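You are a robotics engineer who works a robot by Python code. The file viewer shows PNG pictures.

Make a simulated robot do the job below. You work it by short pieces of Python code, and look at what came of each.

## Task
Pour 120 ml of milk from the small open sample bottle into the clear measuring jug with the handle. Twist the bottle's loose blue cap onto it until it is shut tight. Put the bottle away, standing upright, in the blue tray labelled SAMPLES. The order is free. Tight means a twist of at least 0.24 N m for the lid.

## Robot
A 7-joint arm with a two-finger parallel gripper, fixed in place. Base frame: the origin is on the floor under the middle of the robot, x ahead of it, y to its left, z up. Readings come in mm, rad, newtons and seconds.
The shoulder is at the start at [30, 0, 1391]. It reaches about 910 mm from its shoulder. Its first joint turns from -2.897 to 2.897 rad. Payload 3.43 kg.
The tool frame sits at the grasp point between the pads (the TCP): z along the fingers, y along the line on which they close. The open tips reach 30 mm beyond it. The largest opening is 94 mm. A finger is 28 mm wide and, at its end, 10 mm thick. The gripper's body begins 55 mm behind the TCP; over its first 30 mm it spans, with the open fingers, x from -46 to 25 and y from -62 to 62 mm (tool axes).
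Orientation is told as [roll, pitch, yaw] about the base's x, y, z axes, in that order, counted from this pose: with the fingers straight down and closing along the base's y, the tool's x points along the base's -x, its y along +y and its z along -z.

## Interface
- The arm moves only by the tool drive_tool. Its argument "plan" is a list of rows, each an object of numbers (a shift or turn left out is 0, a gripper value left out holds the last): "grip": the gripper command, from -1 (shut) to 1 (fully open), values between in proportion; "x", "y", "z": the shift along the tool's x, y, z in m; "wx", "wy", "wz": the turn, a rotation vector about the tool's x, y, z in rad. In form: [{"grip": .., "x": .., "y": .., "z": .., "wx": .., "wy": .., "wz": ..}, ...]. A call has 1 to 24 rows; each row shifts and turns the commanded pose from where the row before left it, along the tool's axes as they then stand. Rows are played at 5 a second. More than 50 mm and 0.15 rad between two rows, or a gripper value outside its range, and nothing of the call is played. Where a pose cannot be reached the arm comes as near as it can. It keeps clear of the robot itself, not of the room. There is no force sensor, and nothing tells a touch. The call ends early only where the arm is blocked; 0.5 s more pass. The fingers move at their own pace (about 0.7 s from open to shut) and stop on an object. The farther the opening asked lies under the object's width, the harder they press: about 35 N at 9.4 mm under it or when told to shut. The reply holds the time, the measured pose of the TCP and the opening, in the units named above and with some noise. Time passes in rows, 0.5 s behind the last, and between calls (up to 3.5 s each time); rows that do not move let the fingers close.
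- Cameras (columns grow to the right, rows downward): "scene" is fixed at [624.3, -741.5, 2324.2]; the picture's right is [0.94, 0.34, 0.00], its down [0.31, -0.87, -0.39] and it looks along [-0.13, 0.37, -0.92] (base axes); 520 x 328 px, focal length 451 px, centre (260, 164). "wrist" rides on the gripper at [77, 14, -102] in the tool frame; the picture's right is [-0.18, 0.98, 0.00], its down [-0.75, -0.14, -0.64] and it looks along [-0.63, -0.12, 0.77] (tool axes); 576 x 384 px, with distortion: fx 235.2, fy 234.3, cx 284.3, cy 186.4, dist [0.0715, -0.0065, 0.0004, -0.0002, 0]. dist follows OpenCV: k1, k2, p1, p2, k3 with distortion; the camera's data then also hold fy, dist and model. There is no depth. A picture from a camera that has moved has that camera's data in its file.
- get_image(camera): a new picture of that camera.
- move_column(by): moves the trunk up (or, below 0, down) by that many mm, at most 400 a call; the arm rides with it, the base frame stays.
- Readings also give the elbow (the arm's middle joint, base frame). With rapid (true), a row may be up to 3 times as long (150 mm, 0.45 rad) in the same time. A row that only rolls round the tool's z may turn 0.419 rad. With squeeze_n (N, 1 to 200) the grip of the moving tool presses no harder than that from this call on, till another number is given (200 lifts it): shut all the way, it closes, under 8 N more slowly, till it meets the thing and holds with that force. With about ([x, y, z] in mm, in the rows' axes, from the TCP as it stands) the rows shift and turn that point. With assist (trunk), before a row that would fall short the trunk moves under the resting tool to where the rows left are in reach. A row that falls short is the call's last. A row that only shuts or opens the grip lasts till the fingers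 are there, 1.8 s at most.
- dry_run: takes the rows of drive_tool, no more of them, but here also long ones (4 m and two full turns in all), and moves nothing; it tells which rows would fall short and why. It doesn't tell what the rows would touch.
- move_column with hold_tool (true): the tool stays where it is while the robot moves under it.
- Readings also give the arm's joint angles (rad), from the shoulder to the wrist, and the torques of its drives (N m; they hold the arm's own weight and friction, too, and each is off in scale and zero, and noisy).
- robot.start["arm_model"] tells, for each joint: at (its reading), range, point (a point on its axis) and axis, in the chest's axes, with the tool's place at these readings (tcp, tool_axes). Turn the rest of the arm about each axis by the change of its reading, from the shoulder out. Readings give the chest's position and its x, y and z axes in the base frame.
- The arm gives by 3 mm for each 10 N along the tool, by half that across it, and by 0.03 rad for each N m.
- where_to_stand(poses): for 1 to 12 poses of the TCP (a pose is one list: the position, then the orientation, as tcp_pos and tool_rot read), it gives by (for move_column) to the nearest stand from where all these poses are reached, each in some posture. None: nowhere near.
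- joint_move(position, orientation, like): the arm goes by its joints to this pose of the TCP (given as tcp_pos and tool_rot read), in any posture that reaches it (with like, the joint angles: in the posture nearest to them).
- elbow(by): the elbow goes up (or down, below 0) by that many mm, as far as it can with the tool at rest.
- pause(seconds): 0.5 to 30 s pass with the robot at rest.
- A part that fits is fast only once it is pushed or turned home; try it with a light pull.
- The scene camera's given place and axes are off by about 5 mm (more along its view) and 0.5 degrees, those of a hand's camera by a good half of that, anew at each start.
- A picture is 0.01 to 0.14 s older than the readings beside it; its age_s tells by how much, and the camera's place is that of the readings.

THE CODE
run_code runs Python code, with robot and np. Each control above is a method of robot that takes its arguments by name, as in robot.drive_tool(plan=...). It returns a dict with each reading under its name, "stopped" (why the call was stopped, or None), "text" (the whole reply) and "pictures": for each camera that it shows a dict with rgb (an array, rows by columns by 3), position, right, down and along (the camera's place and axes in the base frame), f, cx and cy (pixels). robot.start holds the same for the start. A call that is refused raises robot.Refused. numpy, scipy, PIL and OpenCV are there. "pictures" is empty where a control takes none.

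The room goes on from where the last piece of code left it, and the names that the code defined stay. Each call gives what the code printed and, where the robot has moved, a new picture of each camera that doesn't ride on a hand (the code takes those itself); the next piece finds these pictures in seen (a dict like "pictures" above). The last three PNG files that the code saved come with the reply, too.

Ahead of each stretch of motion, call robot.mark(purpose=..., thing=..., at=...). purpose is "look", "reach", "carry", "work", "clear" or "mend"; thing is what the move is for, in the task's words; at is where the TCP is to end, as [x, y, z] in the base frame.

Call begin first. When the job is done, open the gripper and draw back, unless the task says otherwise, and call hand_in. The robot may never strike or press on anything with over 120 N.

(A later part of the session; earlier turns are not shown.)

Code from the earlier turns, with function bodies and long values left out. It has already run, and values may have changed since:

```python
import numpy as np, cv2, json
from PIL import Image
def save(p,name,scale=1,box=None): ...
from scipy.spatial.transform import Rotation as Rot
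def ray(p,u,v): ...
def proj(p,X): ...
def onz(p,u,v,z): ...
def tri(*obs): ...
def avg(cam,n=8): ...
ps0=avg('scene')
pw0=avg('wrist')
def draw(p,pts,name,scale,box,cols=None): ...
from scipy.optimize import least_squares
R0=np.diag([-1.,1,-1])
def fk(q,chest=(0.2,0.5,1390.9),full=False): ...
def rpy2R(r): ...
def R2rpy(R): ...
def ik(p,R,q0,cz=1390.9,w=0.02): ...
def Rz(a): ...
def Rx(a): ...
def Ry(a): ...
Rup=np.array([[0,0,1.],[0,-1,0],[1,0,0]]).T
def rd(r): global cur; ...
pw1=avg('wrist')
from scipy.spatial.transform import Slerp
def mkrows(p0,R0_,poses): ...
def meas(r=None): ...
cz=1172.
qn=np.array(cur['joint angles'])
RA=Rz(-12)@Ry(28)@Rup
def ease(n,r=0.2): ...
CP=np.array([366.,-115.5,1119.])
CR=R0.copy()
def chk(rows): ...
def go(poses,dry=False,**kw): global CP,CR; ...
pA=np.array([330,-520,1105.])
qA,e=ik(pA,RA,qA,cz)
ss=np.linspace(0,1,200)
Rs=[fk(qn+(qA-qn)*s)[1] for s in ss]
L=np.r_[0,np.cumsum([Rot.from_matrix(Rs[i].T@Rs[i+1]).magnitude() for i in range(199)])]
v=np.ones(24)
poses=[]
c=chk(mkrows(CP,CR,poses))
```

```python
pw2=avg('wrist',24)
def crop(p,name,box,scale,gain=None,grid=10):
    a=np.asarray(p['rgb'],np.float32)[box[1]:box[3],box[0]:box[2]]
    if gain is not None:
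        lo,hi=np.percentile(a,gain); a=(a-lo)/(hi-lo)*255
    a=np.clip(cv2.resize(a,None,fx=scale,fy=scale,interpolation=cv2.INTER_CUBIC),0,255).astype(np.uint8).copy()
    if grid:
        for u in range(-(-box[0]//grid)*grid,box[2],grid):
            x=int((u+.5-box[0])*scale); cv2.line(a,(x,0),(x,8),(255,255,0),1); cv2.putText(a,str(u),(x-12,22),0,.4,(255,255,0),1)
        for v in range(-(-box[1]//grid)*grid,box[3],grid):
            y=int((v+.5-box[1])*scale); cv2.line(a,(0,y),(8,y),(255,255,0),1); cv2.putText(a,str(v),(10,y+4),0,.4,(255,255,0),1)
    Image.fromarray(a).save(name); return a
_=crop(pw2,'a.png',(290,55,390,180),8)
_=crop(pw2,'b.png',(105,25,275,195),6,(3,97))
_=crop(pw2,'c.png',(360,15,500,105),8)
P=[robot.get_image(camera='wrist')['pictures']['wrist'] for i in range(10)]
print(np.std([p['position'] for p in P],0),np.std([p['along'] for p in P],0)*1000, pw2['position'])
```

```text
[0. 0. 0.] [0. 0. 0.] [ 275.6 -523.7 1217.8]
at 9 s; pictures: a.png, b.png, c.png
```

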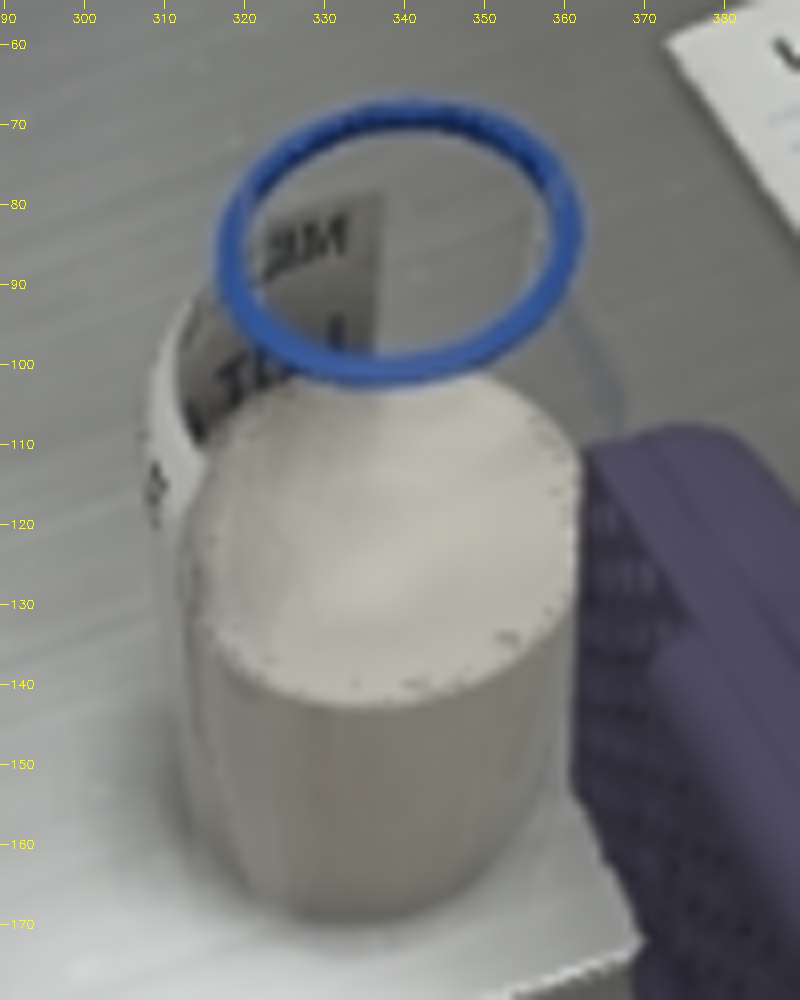

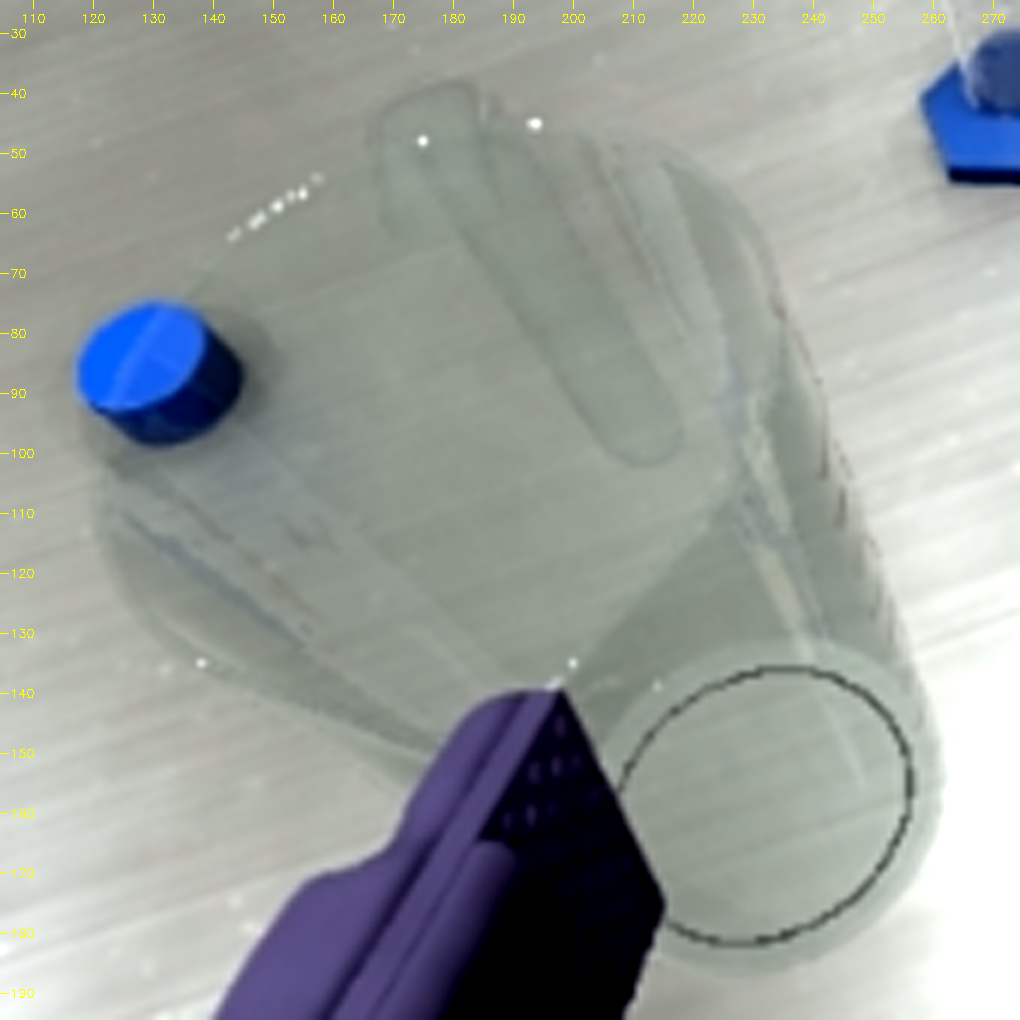

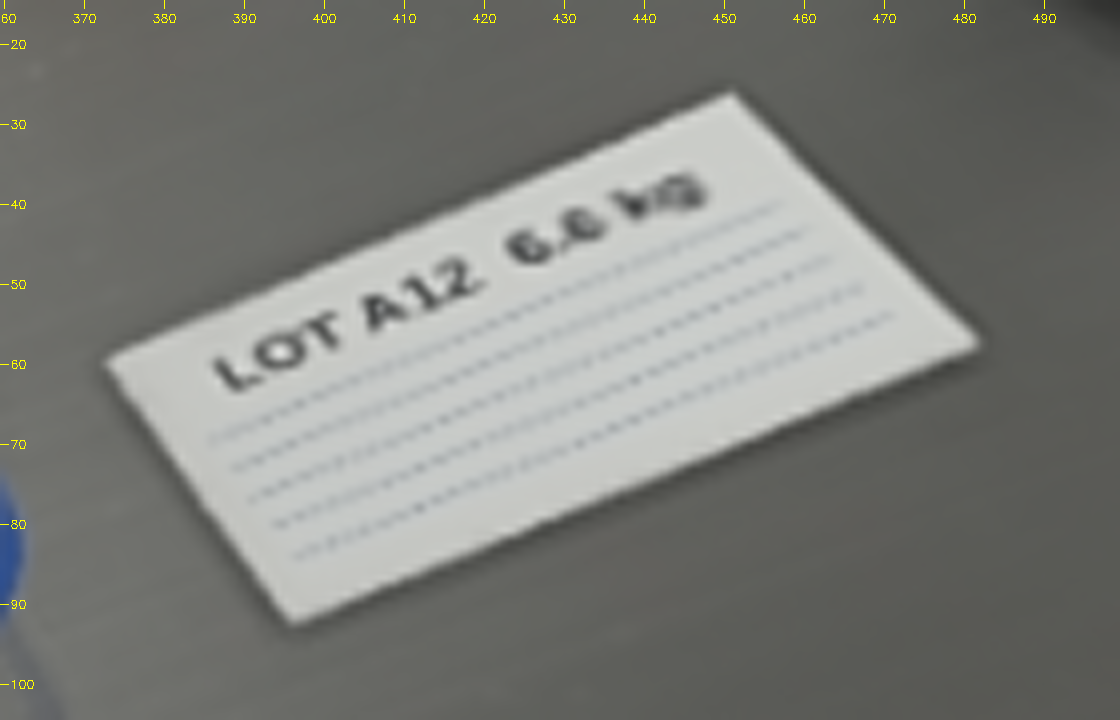

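```python
from scipy.ndimage import map_coordinates
def circ(c,r,n=72,R=np.eye(3),a0=0,a1=360):
    t=np.radians(np.linspace(a0,a1,n,endpoint=False)); return np.array(c)+(np.c_[np.cos(t),np.sin(t),0*t]*r)@R.T
def samp(img,uv): return map_coordinates(img,[uv[...,1],uv[...,0]],order=3,mode='nearest')
def trace(img,uv,w=3,mode='ridge',thr=0,step=.1):
    t=np.gradient(uv,axis=0);n=np.c_[t[:,1],-t[:,0]];n/=np.linalg.norm(n,axis=1)[:,None]
    n*=np.sign(np.sum(n*(uv-uv.mean(0)),1))[:,None]
    s=np.arange(-w,w+1e-6,step);V=samp(img,uv[:,None]+n[:,None]*s[None,:,None]);out=[]
    for i,v in enumerate(V):
        if mode=='ridge':
            k=v.argmax(); h=v[k]-max(v[0],v[-1])
            if h<=thr: continue
            ww=np.maximum(v-(v[k]-h*.6),0); o=(ww*s).sum()/ww.sum()
        else:
            g=-np.gradient(v,step); k=g.argmax()
            if g[k]<=thr or k<2 or k>len(s)-3: continue
            ww=np.maximum(g-g[k]*.6,0)*(abs(s-s[k])<1.5); o=(ww*s).sum()/ww.sum()
        out.append(uv[i]+n[i]*o)
    return np.array(out)
def blue(p): a=np.asarray(p['rgb'],float);return a[...,2]-a[...,0]
def gray(p): return np.asarray(p['rgb'],float).mean(2)
def show(p,ptsets,name,box,scale,gain=None):
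    a=crop(p,name,box,scale,gain);C=[(255,0,0),(0,255,0),(0,128,255),(255,255,0),(255,0,255),(0,255,255)]
    for i,P in enumerate(ptsets):
        for u,v in P: cv2.circle(a,(int(round((u+.5-box[0])*scale-.5)),int(round((v+.5-box[1])*scale-.5))),1,C[i%6],-1)
    Image.fromarray(a).save(name);return a
def cfit(p,uvs,z):
    X=np.array([onz(p,u,v,z) for u,v in uvs]);A=np.c_[2*X[:,:2],np.ones(len(X))];s=np.linalg.lstsq(A,(X[:,:2]**2).sum(1),rcond=None)[0]
    return np.r_[s[:2],z],np.sqrt(s[2]+s[0]**2+s[1]**2)
def auto(p,img,seed,z,w,mode,thr,n=60,it=2):
    uv=np.array(seed,float)
    for i in range(it):
        c,r=cfit(p,uv,z); uv=trace(img,proj(p,circ(c,r,n)),w,mode,thr)
    return uv
OBS={}
OBS['ring','w2']=auto(pw2,blue(pw2),[(340,68.5),(360.5,83),(338,101),(318.5,86)],1039,4,'ridge',25)
OBS['ring','w0']=auto(pw0,blue(pw0),[(15,137),(21,133),(43,146),(37,150.5)],1039,2.5,'ridge',15)
OBS['ring','s']=auto(ps0,-gray(ps0),[(217,267.5),(223.7,274),(216,281.5),(209.5,275)],1039,1.5,'ridge',15)
OBS['jb','w2']=auto(pw2,-gray(pw2),[(235,136),(256,155),(228,182),(208,156)],908,2,'ridge',8)
OBS['jb','w1']=auto(pw1,-gray(pw1),[(69,171),(85,161.5),(127,187),(110,199)],908,2,'ridge',5)
OBS['jb','w0']=auto(pw0,-gray(pw0),[(135.5,118),(146,107.5),(174,128),(162,139.5)],908,1.5,'ridge',2.5)
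ims=[show(pw2,[OBS['ring','w2'],OBS['jb','w2']],'a.png',(195,55,375,195),5),show(pw0,[OBS['ring','w0'],OBS['jb','w0']],'b.png',(0,90,190,190),6),show(pw1,[OBS['jb','w1']],'c.png',(0,130,160,300),6,(2,98))]
print({k:len(v) for k,v in OBS.items()})
```

```text
{('ring', 'w2'): 60, ('ring', 'w0'): 60, ('ring', 's'): 57, ('jb', 'w2'): 49, ('jb', 'w1'): 47, ('jb', 'w0'): 54}
at 9 s; pictures: a.png, b.png, c.png
```

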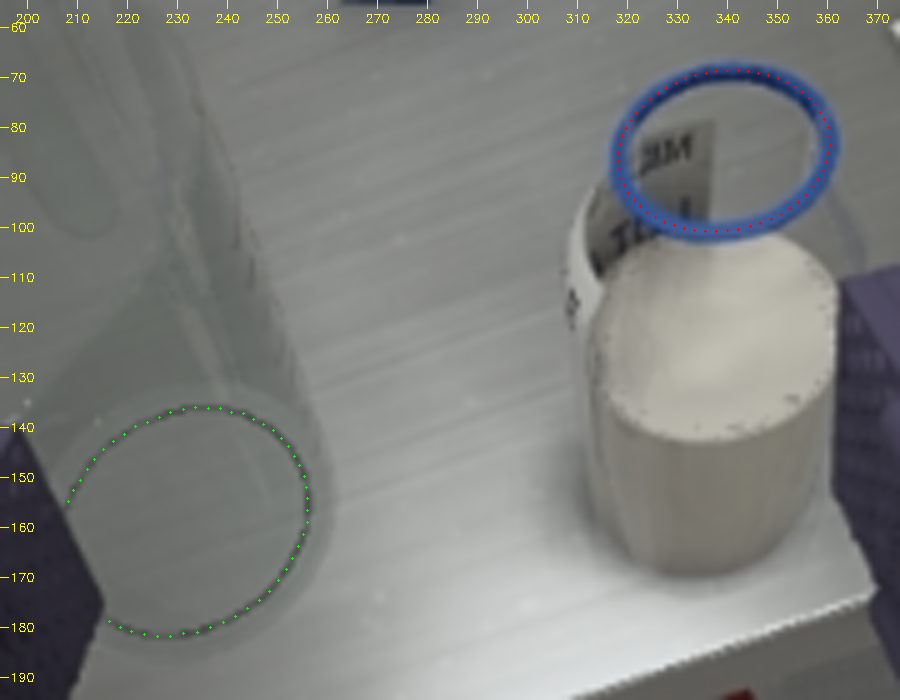

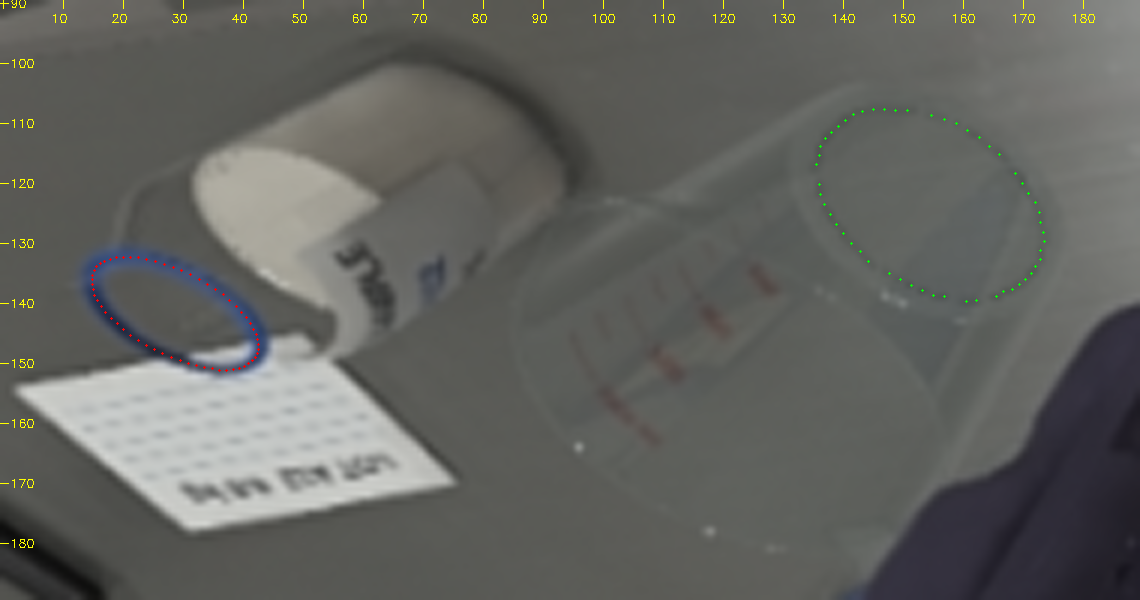

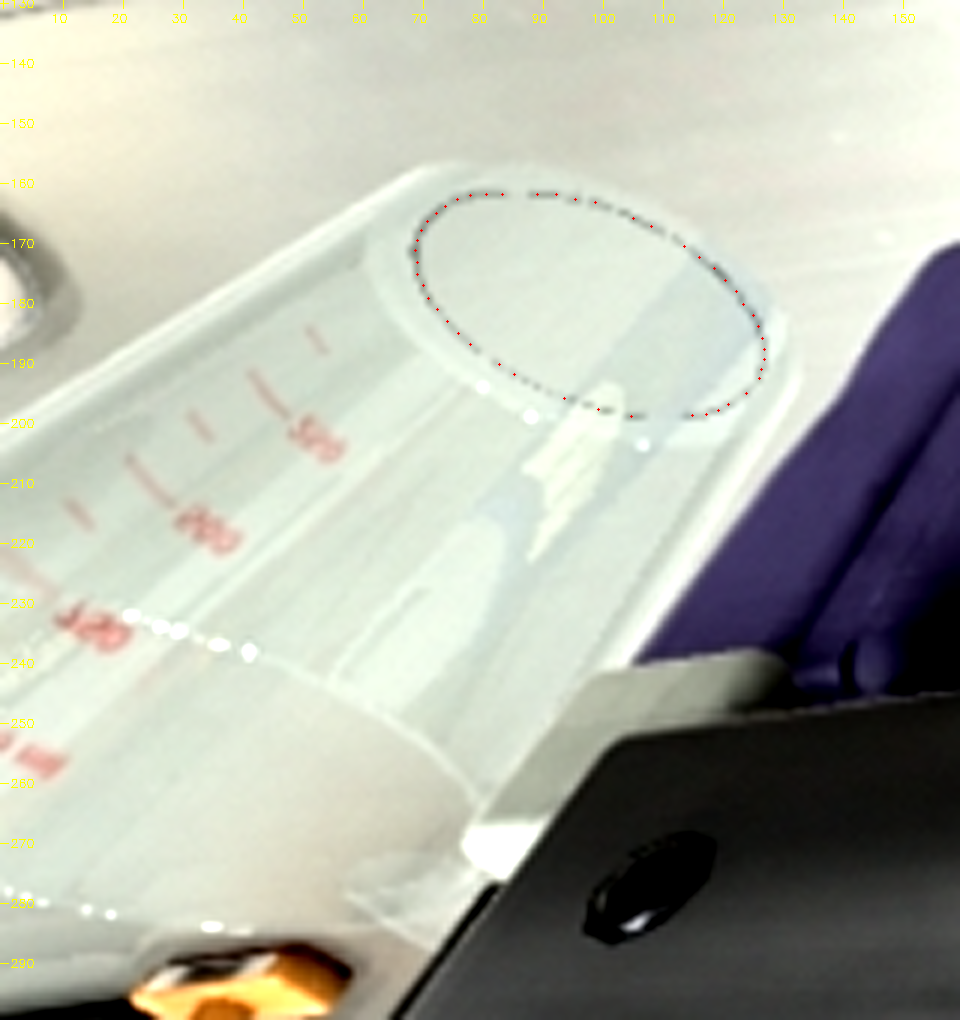

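```python
CAM={'w0':pw0,'w1':pw1,'w2':pw2,'s':ps0}
def camR(p):
    M=np.c_[p['right'],p['down'],p['along']];U,_,V=np.linalg.svd(M);return U@V
def corr(p,e,e2=None):
    q=dict(p);M=camR(p);pos=p['position']+M@e[:3];M=M@Rot.from_rotvec(e[3:6]/1000).as_matrix()
    if e2 is not None: pos=pos+e2[:3];M=Rot.from_rotvec(e2[3:]/1000).as_matrix()@M
    q.update(position=pos,right=M[:,0],down=M[:,1],along=M[:,2]);return q
def cdist(p,uv,P):
    C=proj(p,P);d=((uv[:,None]-C[None])**2).sum(2);k=d.argmin(1)
    t=C[(k+1)%len(C)]-C[k-1];n=np.c_[t[:,1],-t[:,0]];n/=np.linalg.norm(n,axis=1)[:,None]
    return ((uv-C[k])*n).sum(1)
PT={'c1':{'w2':(372.3,59.7),'w0':(75.8,170.3)},'c2':{'w2':(451.2,25.7),'w0':(31.2,178.3)},'c3':{'w2':(482.7,57.5),'w0':(2.0,154)},'c4':{'w2':(396,93.2),'w0':(50.3,145.3)}}
OBS['cap','w2']=np.array([(117.2,87),(120,80),(125,76),(131,74.6),(137,77.5),(138.6,82),(136,87.5),(130,91.5),(123,92.7)])
_=crop(pw0,'a.png',(225,170,260,202),20);_=crop(ps0,'b.png',(316,206,346,236),20)
X0={'ring':[434,-591,1039,20],'jb':[483,-439,908,36],'cap':[698,-296,925,23]}
def BA(verbose=True):
    global EW,ES,EP,CIR,PTS
    wn=[k for k in CAM if k!='s'];cn=list(X0);pn=list(PT)
    x0=np.r_[np.zeros(12+6*len(wn)),np.ravel([X0[k] for k in cn]),np.ravel([tri(*[(CAM[c],*uv) for c,uv in PT[k].items()])[0] for k in pn])]
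    def un(x):
        ew,es=x[:6],x[6:12];i=12;ep={k:x[i+6*j:i+6*j+6] for j,k in enumerate(wn)};i+=6*len(wn)
        ci={k:x[i+4*j:i+4*j+4] for j,k in enumerate(cn)};i+=4*len(cn);pt={k:x[i+3*j:i+3*j+3] for j,k in enumerate(pn)}
        return ew,es,ep,ci,pt
    def f(x,det=False):
        ew,es,ep,ci,pt=un(x);C={k:corr(CAM[k],ew,ep[k]) for k in wn};C['s']=corr(ps0,es);r={}
        r['pr']=np.r_[ew[:3]/3,ew[3:]/5,es[:3]/[5,5,10],es[3:]/9,np.ravel([np.r_[e[:3]/.6,e[3:]/1.5] for e in ep.values()])]
        for (o,c),uv in OBS.items(): r[o,c]=cdist(C[c],uv,circ(ci[o][:3],ci[o][3],240))/.25*np.sqrt(min(1,10/len(uv)))
        for k in pn:
            for c,uv in PT[k].items(): r[k,c]=(proj(C[c],pt[k])[0]-uv)/.35
        r['flat']=(np.array([pt[k][2] for k in('c2','c3','c4')])-pt['c1'][2])/.3
        if det: return r
        return np.concatenate(list(r.values()))
    s=least_squares(f,x0,loss='soft_l1',f_scale=1.5,diff_step=None,x_scale=1.0)
    EW,ES,EP,CIR,PTS=un(s.x);sd=un(np.sqrt(np.diag(np.linalg.inv(s.jac.T@s.jac))))
    if verbose:
        print('ew',EW,sd[0],'\nes',ES);print(EP)
        for k in cn: print(k,CIR[k],sd[3][k])
        print(PTS);print({k:round(float(np.sqrt((v**2).mean())),2) for k,v in f(s.x,True).items()})
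def cc(k): return corr(ps0,ES) if k=='s' else corr(CAM[k],EW,EP[k])
BA()
```

```text
ew [ 0.23  0.96 -0.14 -0.85  1.98 -1.39] [1.64 1.14 2.92 1.59 2.   4.02] 
es [-1.51  1.03  5.38 -3.35 -5.74  0.98]
{'w0': array([ 0.2 ,  0.1 ,  0.1 ,  0.29, -0.35,  0.59]), 'w1': array([-0.29, -0.08,  0.1 , -0.51,  0.3 , -0.73]), 'w2': array([ 0.1 , -0.01, -0.18, -0.4 ,  0.12, -0.07])}
ring [ 432.25 -595.46 1038.32   19.  ] [2.2  1.98 3.18 0.16]
jb [ 482.98 -446.85  907.16   39.88] [2.02 1.02 3.4  0.26]
cap [ 950.59 -164.98  743.01   33.31] [18353167.91  9739192.98 12881625.69   904601.75]
{'c1': array([ 568.65, -712.11,  909.79]), 'c2': array([ 574.12, -839.8 ,  909.84]), 'c3': array([ 497.5 , -842.35,  909.77]), 'c4': array([ 492.44, -715.06,  909.73])}
{'pr': 0.3, ('ring', 'w2'): 0.19, ('ring', 'w0'): 0.23, ('ring', 's'): 0.28, ('jb', 'w2'): 0.24, ('jb', 'w1'): 0.27, ('jb', 'w0'): 0.3, ('cap', 'w2'): 1.2, ('c1', 'w2'): 0.35, ('c1', 'w0'): 0.88, ('c2', 'w2'): 0.39, ('c2', 'w0'): 0.62, ('c3', 'w2'): 0.19, ('c3', 'w0'): 0.46, ('c4', 'w2'): 0.64, ('c4', 'w0'): 0.8, 'flat': 0.16}
at 9 s; pictures: a.png, b.png
```

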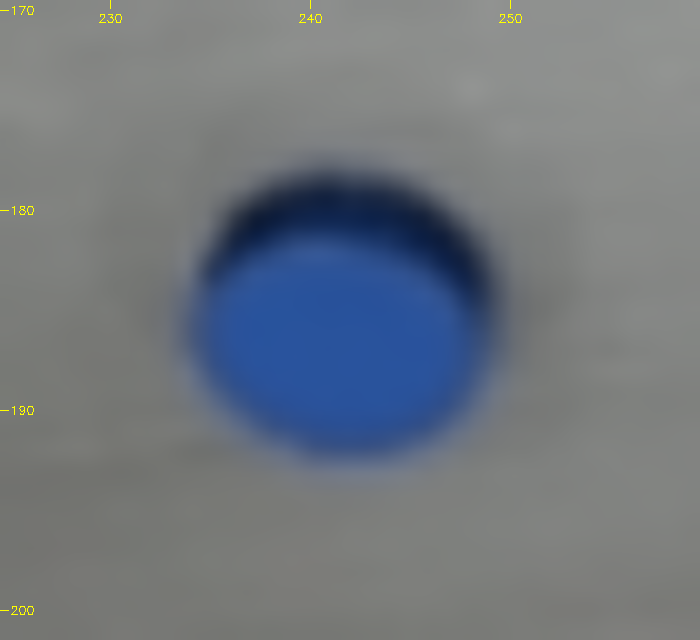

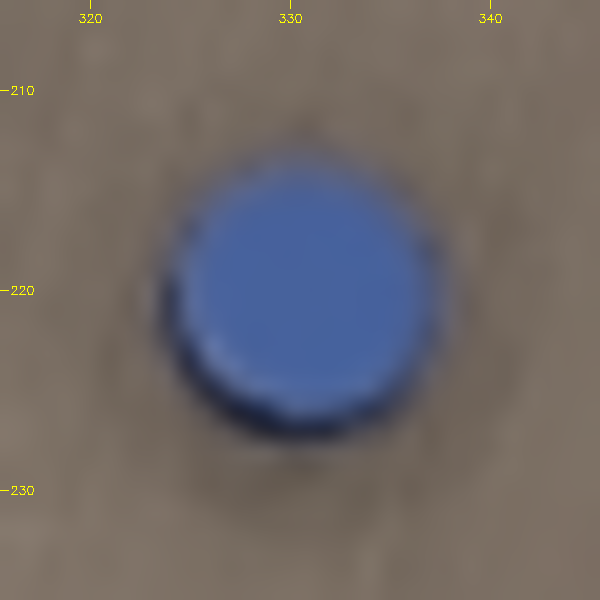

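```python
OBS['cap','w0']=np.array([(234.1,186),(236,182.6),(240,181.2),(245,182.5),(248.3,186),(247,190.3),(242,192.5),(236.5,190.2)])
OBS['cap','s']=np.array([(324.5,220),(326,215.3),(330.5,213.4),(335.3,215.4),(337.3,220),(335.5,224.3),(331,226.2),(326.3,224.4)])
BA()
c2=cc('w2');cs=cc('s');c0=cc('w0');c1=cc('w1')
J=CIR['jb'];B=CIR['ring']
rim2=np.array([(143,64),(150.5,59),(157,54),(175,48),(193.6,45),(215,50),(228,61),(234,80),(227,104),(200,135),(120,110),(124,123),(138,135)])
for z in (1030,1040,1050,1060): print(z,cfit(c2,rim2[[0,1,2,3,4,5,6,7,11,12]],z))
rim0=np.array([(96,164),(118,178),(128,181),(85.5,142),(92,127),(103,123),(135,138),(156,158)])
for z in (1030,1040,1050,1060): print(z,cfit(c0,rim0,z))
milk2=np.array([(313.3,126),(316,135),(324,141),(335,143),(348,140.5),(358,133),(360,109),(351,102),(320,108)])
for z in (975,980,985,990): print(z,cfit(c2,milk2,z))
print('edge',[onz(c2,u,v,908).round(1) for u,v in[(356,177.5),(310,193),(200,232),(80,275)]])
```

```text
ew [-0.25  0.68 -0.19 -1.47  2.47 -1.83] [1.48 1.09 2.88 1.47 1.95 3.82] 
es [-1.63  0.66  7.79 -4.07 -4.58  6.03]
{'w0': array([ 0.15,  0.12,  0.15,  0.51, -0.39,  0.28]), 'w1': array([-0.28, -0.11,  0.11, -0.55,  0.31, -0.75]), 'w2': array([ 0.14, -0.  , -0.23, -0.65,  0.19,  0.26])}
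ring [ 432.09 -594.9  1038.93   18.95] [2.08 1.79 3.09 0.15]
jb [ 482.79 -446.7   907.62   39.81] [1.97 0.99 3.34 0.24]
cap [ 694.24 -300.45  922.54   20.62] [2.64 0.98 3.28 0.2 ]
{'c1': array([ 568.32, -711.35,  910.51]), 'c2': array([ 573.91, -838.85,  910.57]), 'c3': array([ 497.46, -841.49,  910.5 ]), 'c4': array([ 492.31, -714.38,  910.45])}
{'pr': 0.35, ('ring', 'w2'): 0.19, ('ring', 'w0'): 0.22, ('ring', 's'): 0.28, ('jb', 'w2'): 0.24, ('jb', 'w1'): 0.26, ('jb', 'w0'): 0.3, ('cap', 'w2'): 1.17, ('cap', 'w0'): 0.67, ('cap', 's'): 0.51, ('c1', 'w2'): 0.38, ('c1', 'w0'): 0.96, ('c2', 'w2'): 0.4, ('c2', 'w0'): 0.67, ('c3', 'w2'): 0.2, ('c3', 'w0'): 0.5, ('c4', 'w2'): 0.66, ('c4', 'w0'): 0.82, 'flat': 0.16}
1030 (array([ 508.86, -436.19, 1030.  ]), np.float64(65.68864920077239))
1040 (array([ 496.4 , -440.84, 1040.  ]), np.float64(62.18598351014869))
1050 (array([ 483.93, -445.48, 1050.  ]), np.float64(58.683317819527026))
1060 (array([ 471.47, -450.12, 1060.  ]), np.float64(55.18065212890489))
1030 (array([ 489.54, -465.39, 1030.  ]), np.float64(63.27036089690716))
1040 (array([ 484.64, -456.47, 1040.  ]), np.float64(61.719359302917084))
1050 (array([ 479.74, -447.55, 1050.  ]), np.float64(60.1683577089272))
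1060 (array([ 474.83, -438.63, 1060.  ]), np.float64(58.617356114931845))
975 (array([ 437.38, -599.17,  975.  ]), np.float64(30.15109097768065))
980 (array([ 434.04, -597.61,  980.  ]), np.float64(29.529519014901936))
985 (array([ 430.69, -596.04,  985.  ]), np.float64(28.907947052130442))
990 (array([ 427.35, -594.48,  990.  ]), np.float64(28.286375089353275))
edge [array([ 385.6, -609.1,  908. ]), array([ 385.6, -542.8,  908. ]), array([ 383.5, -380. ,  908. ]), array([ 381.5, -210. ,  908. ])]
at 9 s; pictures: none, as the robot has not moved
```

```python
def seg(p1,R1,n,g=None,p0=None,R0_=None,via=None,r=.25):
    p0=CP if p0 is None else np.array(p0,float);R0_=CR if R0_ is None else R0_
    sl=Slerp([0,1],Rot.from_matrix([R0_,R1]));p1=np.array(p1,float);out=[]
    for s in ease(n,r):
        s=min(s,1.)
        P=p0+(p1-p0)*s if via is None else (1-s)**2*p0+2*s*(1-s)*np.array(via)+s*s*p1
        out.append((P,sl(s).as_matrix(),g))
    return out
RG=Rz(-10)@Rup
pG=np.array([432.1,-595,976.])
pB=pG-RG[:,2]*85+[0,0,4]
poses=seg(pB,RG,9,1,via=[325,-560,1010])
go(poses,dry=True)
go(poses)
pw3=avg('wrist',24);save(pw3,'w3.png',2.5)
```

```text
(np.float64(0.026334813224985373), np.float64(0.07228216038480448))
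every row is in reach
t 10.9 tcp [347.2, -579.4, 976.9] rot [3.099, 1.566, -0.215] gap 94.0 stopped None 
 q [1.349, 1.251, -0.019, 1.372, 1.922, 1.4, 0.492] tau [0.72, -24.15, 1.89, -5.51, 0.67, 0.95, 0.08] chest 1172.2
 err [-1.2  0.8 -3.1] [-0.06 -0.27  0.12]
at 11 s; pictures: scene, w3.png
```

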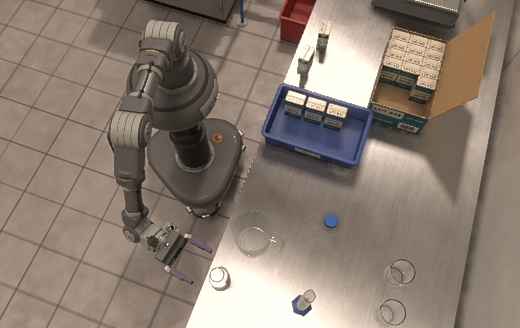

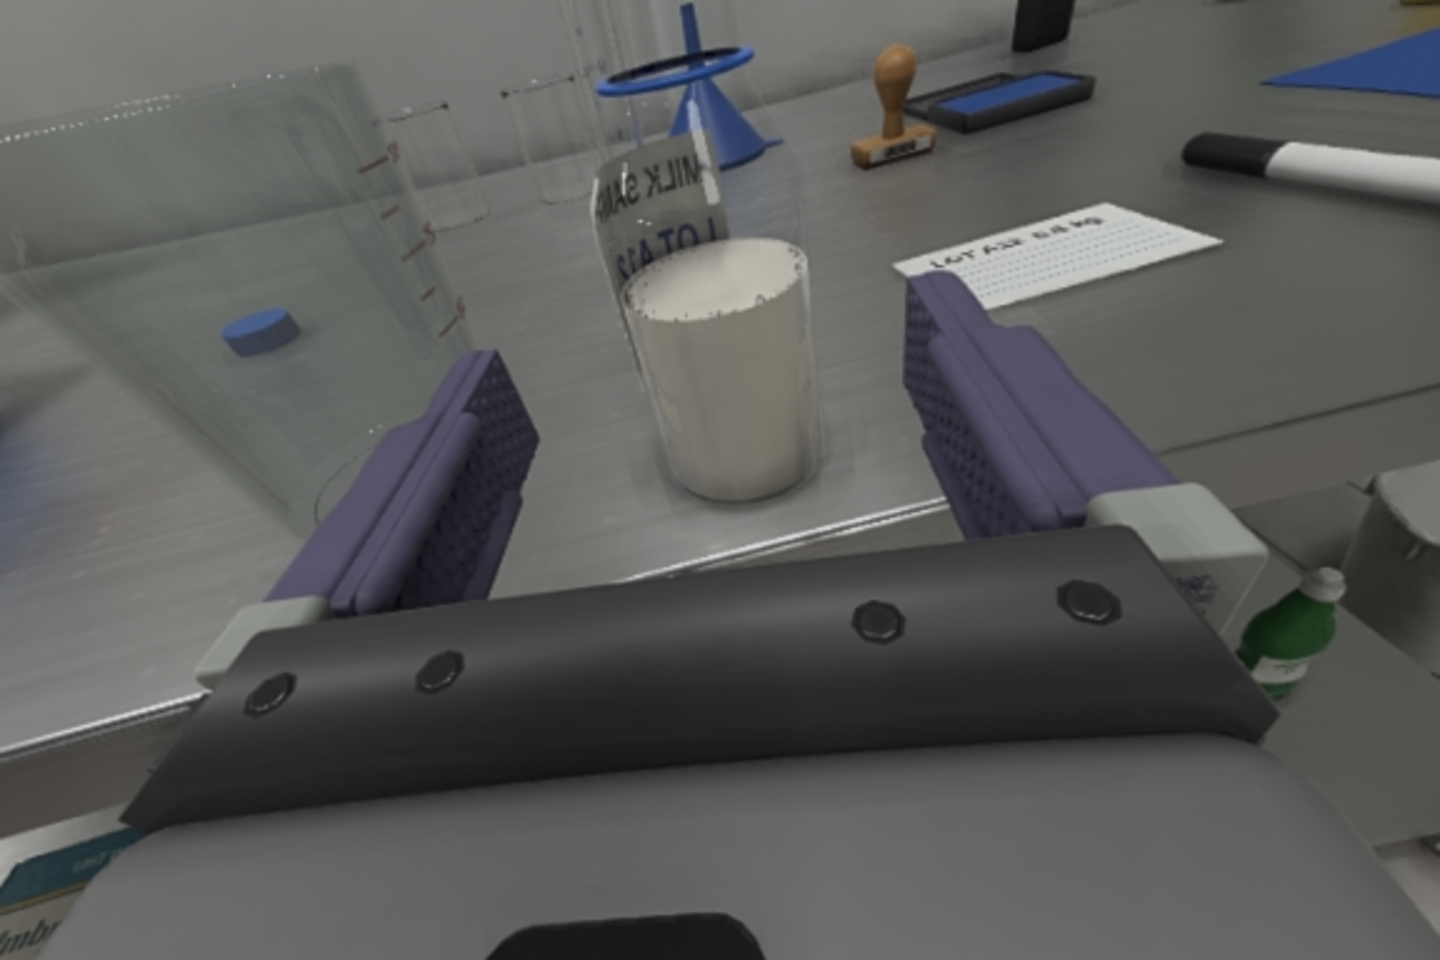

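```python
_=crop(pw3,'a.png',(220,5,345,210),6)
_=crop(pw3,'b.png',(220,5,345,125),9,(2,98))
_=crop(pw3,'c.png',(345,70,500,135),8)
print(pw3['position'])
```

```text
[ 244.5 -577.8 1055. ]
at 11 s; pictures: a.png, b.png, c.png
```

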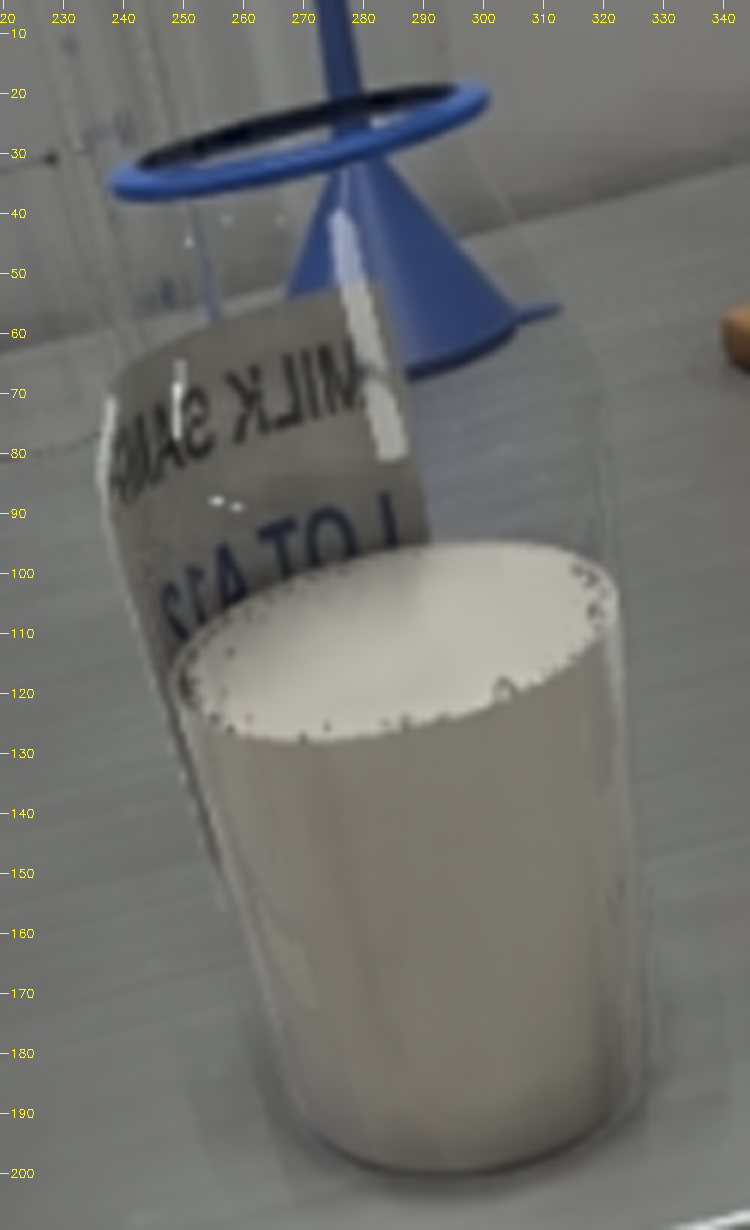

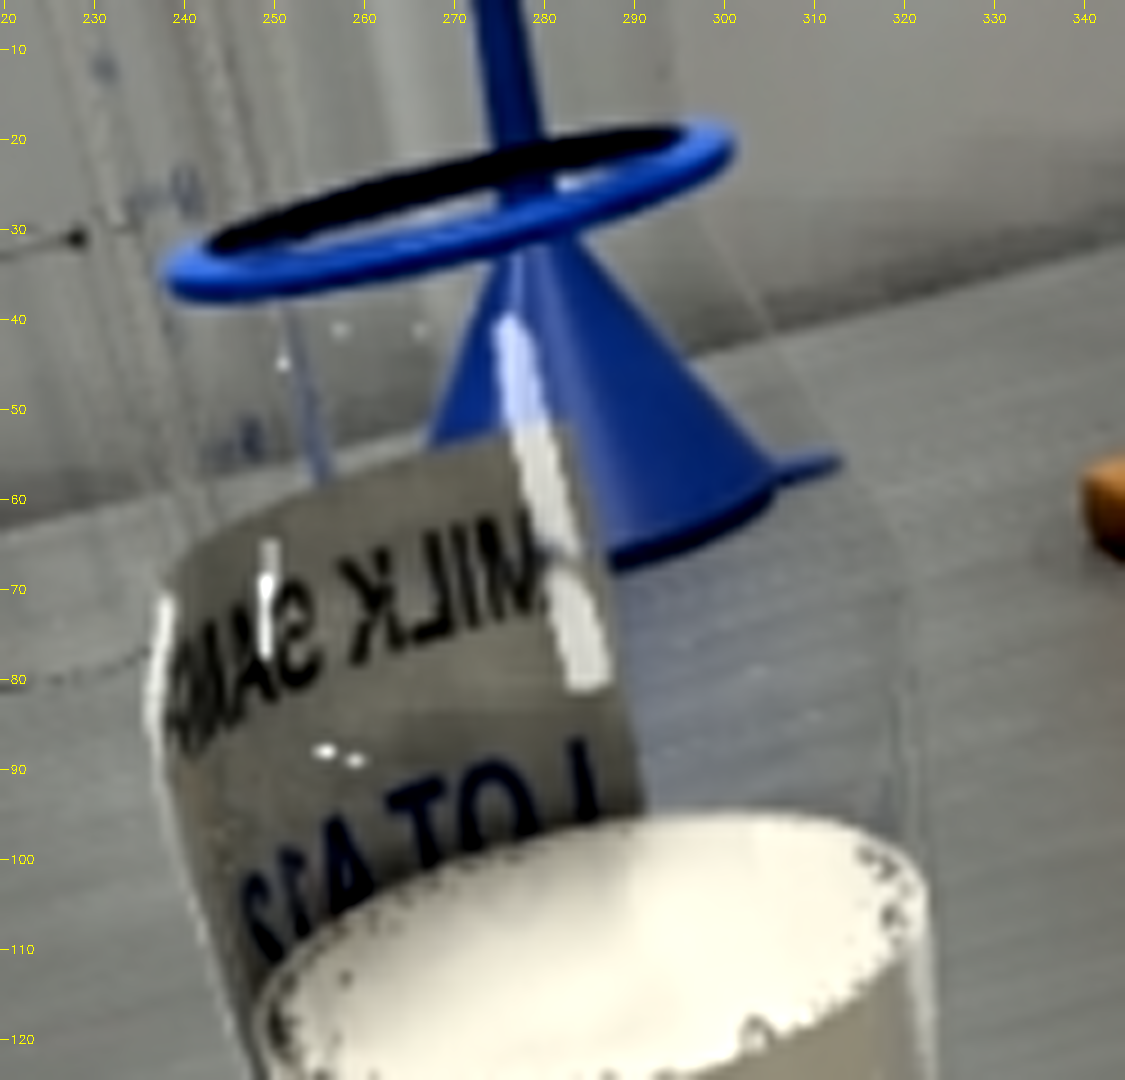

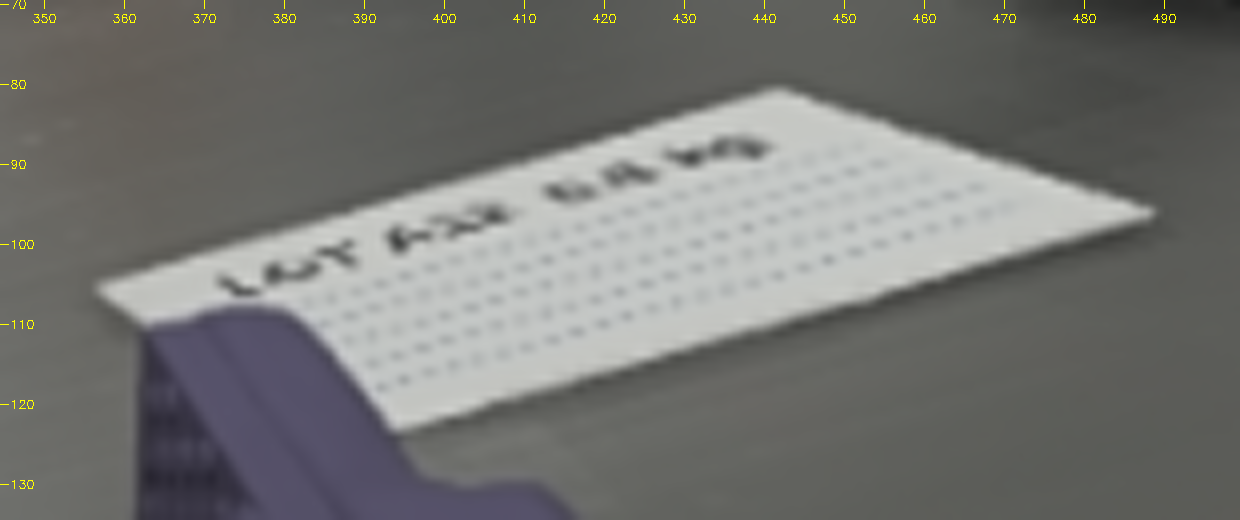

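```python
CAM['w3']=pw3
PT['c1']['w3']=(355.8,105.5);PT['c2']['w3']=(442,80.1);PT['c3']['w3']=(490,96)
OBS['ring','w3']=np.array([(240.3,35.1),(245,35.7),(255,34.5),(265,32.6),(285,27.2),(293,24.2),(298.7,20.5),(293,19.8),(285,20.7),(265,24.6),(255,27.5),(247,30.5)])
X0['milk']=[432,-595,983,29]
def yel(p): a=np.asarray(p['rgb'],float);return a.mean(2)
seed3=[(248.3,116),(255,125.5),(272,127.8),(300,123.5),(318,114),(322.5,103),(315,96.3),(300,95),(275,99),(255,108.5)]
OBS['milk','w3']=auto(pw3,gray(pw3),seed3,983,2,'edge',8,80)
u=auto(pw2,gray(pw2),milk2,983,2,'edge',8,80);OBS['milk','w2']=u[(u[:,0]<360)&~((u[:,1]<104.5)&(u[:,0]<349))&~((u[:,1]<107)&(u[:,0]<330))]
BA()
c3=cc('w3');c2=cc('w2')
def sil(p,u,v,ax):
    # nearest approach of a ray to a vertical axis: (radius, height)
    o,d=ray(p,u,v);t=-((o[:2]-ax[:2])@d[:2])/(d[:2]@d[:2]);X=o+t*d
    return np.array([np.cross(np.r_[d[:2]/np.linalg.norm(d[:2]),0],np.r_[X[:2]-ax[:2],0])[2],X[2]]).round(1)
B=CIR['ring']
for nm,L_ in dict(right=[(301.2,20),(297.5,29),(303,38.5),(310,49.5),(317,60),(320.5,68),(321.5,80),(322.7,95),(324,120),(326,150),(327.7,180)],left=[(237.7,35.3),(239,69),(236.5,77),(235.7,84),(237.3,92),(242,109),(247,126),(253.5,148),(264,183)],inner=[(319.3,80),(320.5,95),(322,130),(323,160),(323.5,180),(251,128),(258,151),(268,185)]).items():
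    print(nm,[tuple(map(float,sil(c3,u,v,B))) for u,v in L_])
_=show(pw3,[OBS['milk','w3'],proj(c3,circ(B[:3],B[3])),proj(c3,circ([*B[:2],910],29)),proj(c3,circ([*B[:2],906],29))],'a.png',(220,5,345,210),6)
_=show(pw2,[OBS['milk','w2'],proj(c2,circ([*B[:2],910],29)),proj(c2,circ([*B[:2],906],29))],'b.png',(290,55,390,180),8)
```

```text
ew [ 0.94 -0.12  8.59 -1.1   0.73  0.24] [1.13 0.85 3.44 1.33 1.37 2.49] 
es [-0.63  1.43 12.63 -6.9  -3.71  2.05]
{'w0': array([ 0.11,  0.12,  0.15,  0.54, -0.17, -0.04]), 'w1': array([-0.46, -0.09,  0.07, -0.48,  0.62, -1.1 ]), 'w2': array([-0.67, -0.33,  0.08,  0.21, -0.27,  1.37]), 'w3': array([ 2.47,  0.3 , -0.26, -0.62,  0.94, -1.33])}
ring [ 435.83 -596.14 1030.66   19.02] [1.62 1.2  2.21 0.12]
jb [ 486.56 -447.09  900.02   39.85] [1.63 0.7  2.2  0.2 ]
cap [ 697.76 -300.98  916.07   20.64] [1.84 0.83 2.35 0.19]
milk [ 434.21 -596.51  977.88   29.19] [1.69 1.2  2.18 0.25]
{'c1': array([ 570.11, -710.79,  904.37]), 'c2': array([ 575.59, -837.09,  904.5 ]), 'c3': array([ 499.53, -839.51,  904.46]), 'c4': array([ 494.63, -713.65,  904.27])}
{'pr': 0.97, ('ring', 'w2'): 0.24, ('ring', 'w0'): 0.24, ('ring', 's'): 0.27, ('jb', 'w2'): 0.25, ('jb', 'w1'): 0.28, ('jb', 'w0'): 0.3, ('cap', 'w2'): 1.2, ('cap', 'w0'): 0.73, ('cap', 's'): 0.5, ('ring', 'w3'): 0.89, ('milk', 'w3'): 0.64, ('milk', 'w2'): 1.82, ('c1', 'w2'): 0.39, ('c1', 'w0'): 1.14, ('c1', 'w3'): 0.49, ('c2', 'w2'): 0.21, ('c2', 'w0'): 0.83, ('c2', 'w3'): 0.59, ('c3', 'w2'): 0.6, ('c3', 'w0'): 0.44, ('c3', 'w3'): 0.66, ('c4', 'w2'): 0.96, ('c4', 'w0'): 1.12, 'flat': 0.36}
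right [(-21.0, 1030.7), (-18.1, 1026.6), (-20.9, 1021.1), (-24.7, 1014.3), (-28.7, 1007.6), (-30.7, 1002.4), (-30.8, 994.5), (-30.9, 984.0), (-30.5, 964.2), (-30.2, 936.0), (-29.5, 901.7)]
left [(20.0, 1030.5), (25.1, 1012.5), (28.3, 1008.2), (30.2, 1004.1), (30.8, 998.8), (31.3, 986.4), (31.5, 972.6), (31.8, 952.4), (32.1, 913.6)]
inner [(-29.2, 994.7), (-29.3, 984.1), (-28.2, 955.5), (-26.8, 925.4), (-25.5, 901.7), (28.9, 970.0), (28.8, 948.2), (29.0, 909.4)]
at 11 s; pictures: a.png, b.png
```

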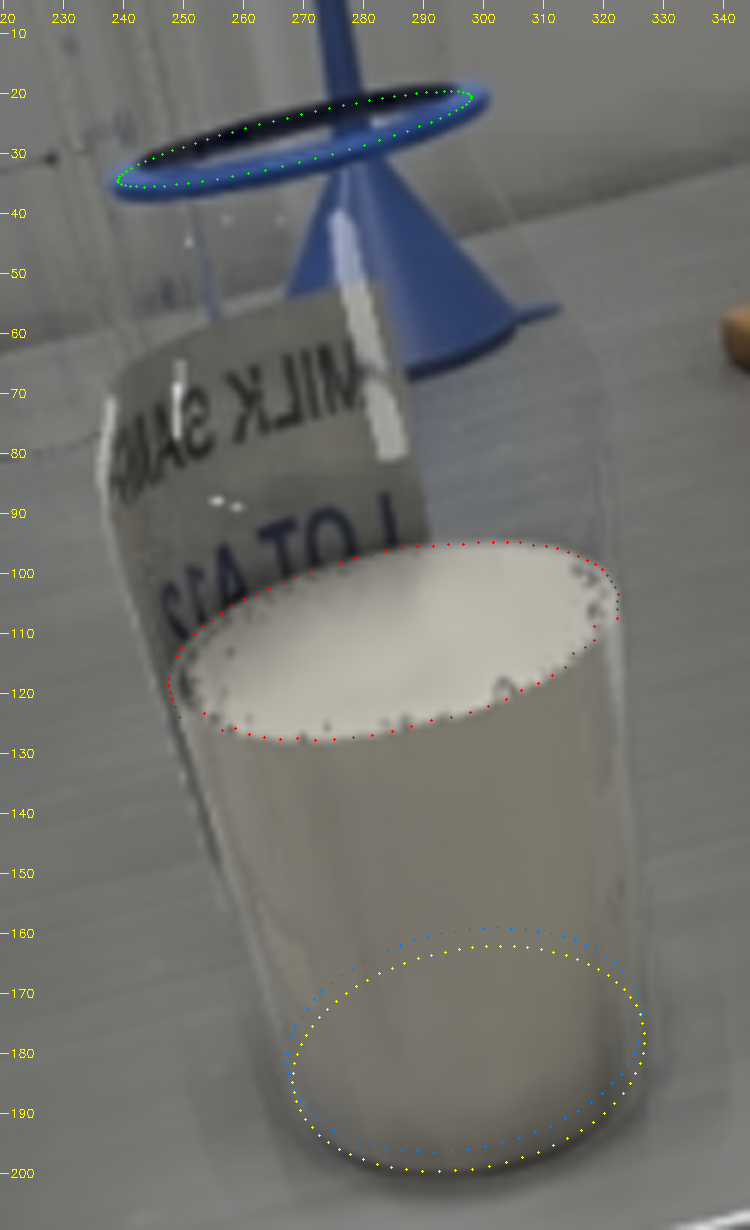

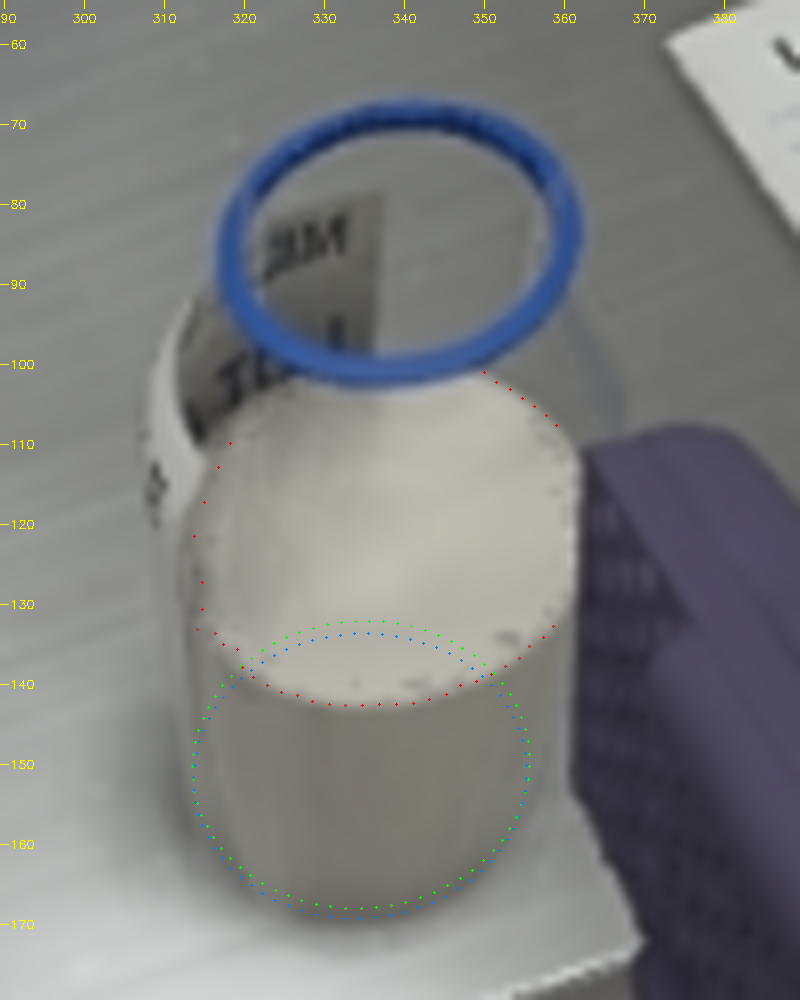

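```python
# nominal camera in the tool frame, from the start picture
Mc=R0.T@camR(pw0); print(Mc.T)
for k,Rk,pk in (('w0',R0,[364.8,-115.3,1337.5]),('w1',R0,[366,-115.5,1119]),('w2',RA,pA),('w3',RG,pB)):
    p=CAM[k];Rt=camR(p)@Mc.T;print(k,(p['position']-Rt@[77,14,-102]-pk),np.degrees(Rot.from_matrix(Rt@Rk.T).as_rotvec()))
tc=dict(pw3);tc.update(position=np.array([77,14,-102.]),right=Mc[:,0],down=Mc[:,1],along=Mc[:,2])
tips=np.array([[x,y,30] for y in(-47,47) for x in(14,-14)])
print(proj(tc,tips),proj(corr(tc,EW),tips))
a=show(pw3,[proj(tc,tips),proj(corr(tc,EW),tips)],'a.png',(165,125,235,215),10,(1,99))
b=show(pw3,[proj(tc,tips),proj(corr(tc,EW),tips)],'b.png',(345,95,415,185),10,(1,99))
Image.fromarray(np.hstack([a,b])).save('a.png')
import os;os.remove('b.png')
```

```text
[[-0.18  0.98  0.  ]
 [-0.75 -0.14 -0.64]
 [-0.63 -0.12  0.77]]
w0 [ 1.3  0.  -2.3] [0. 0. 0.]
w1 [ 1.44 -0.29 -1.  ] [ 0.09 -0.02  0.04]
w2 [ 0.94 -1.17 -3.22] [-0.05  0.15  0.14]
w3 [-0.85 -1.13 -1.81] [-0.08 -0.11  0.26]
[[206.89 140.9 ]
 [222.82 175.93]
 [360.97 114.1 ]
 [359.78 154.92]] [[200.16 137.96]
 [217.8  175.27]
 [364.28 109.08]
 [362.55 152.96]]
at 11 s; pictures: a.png
```

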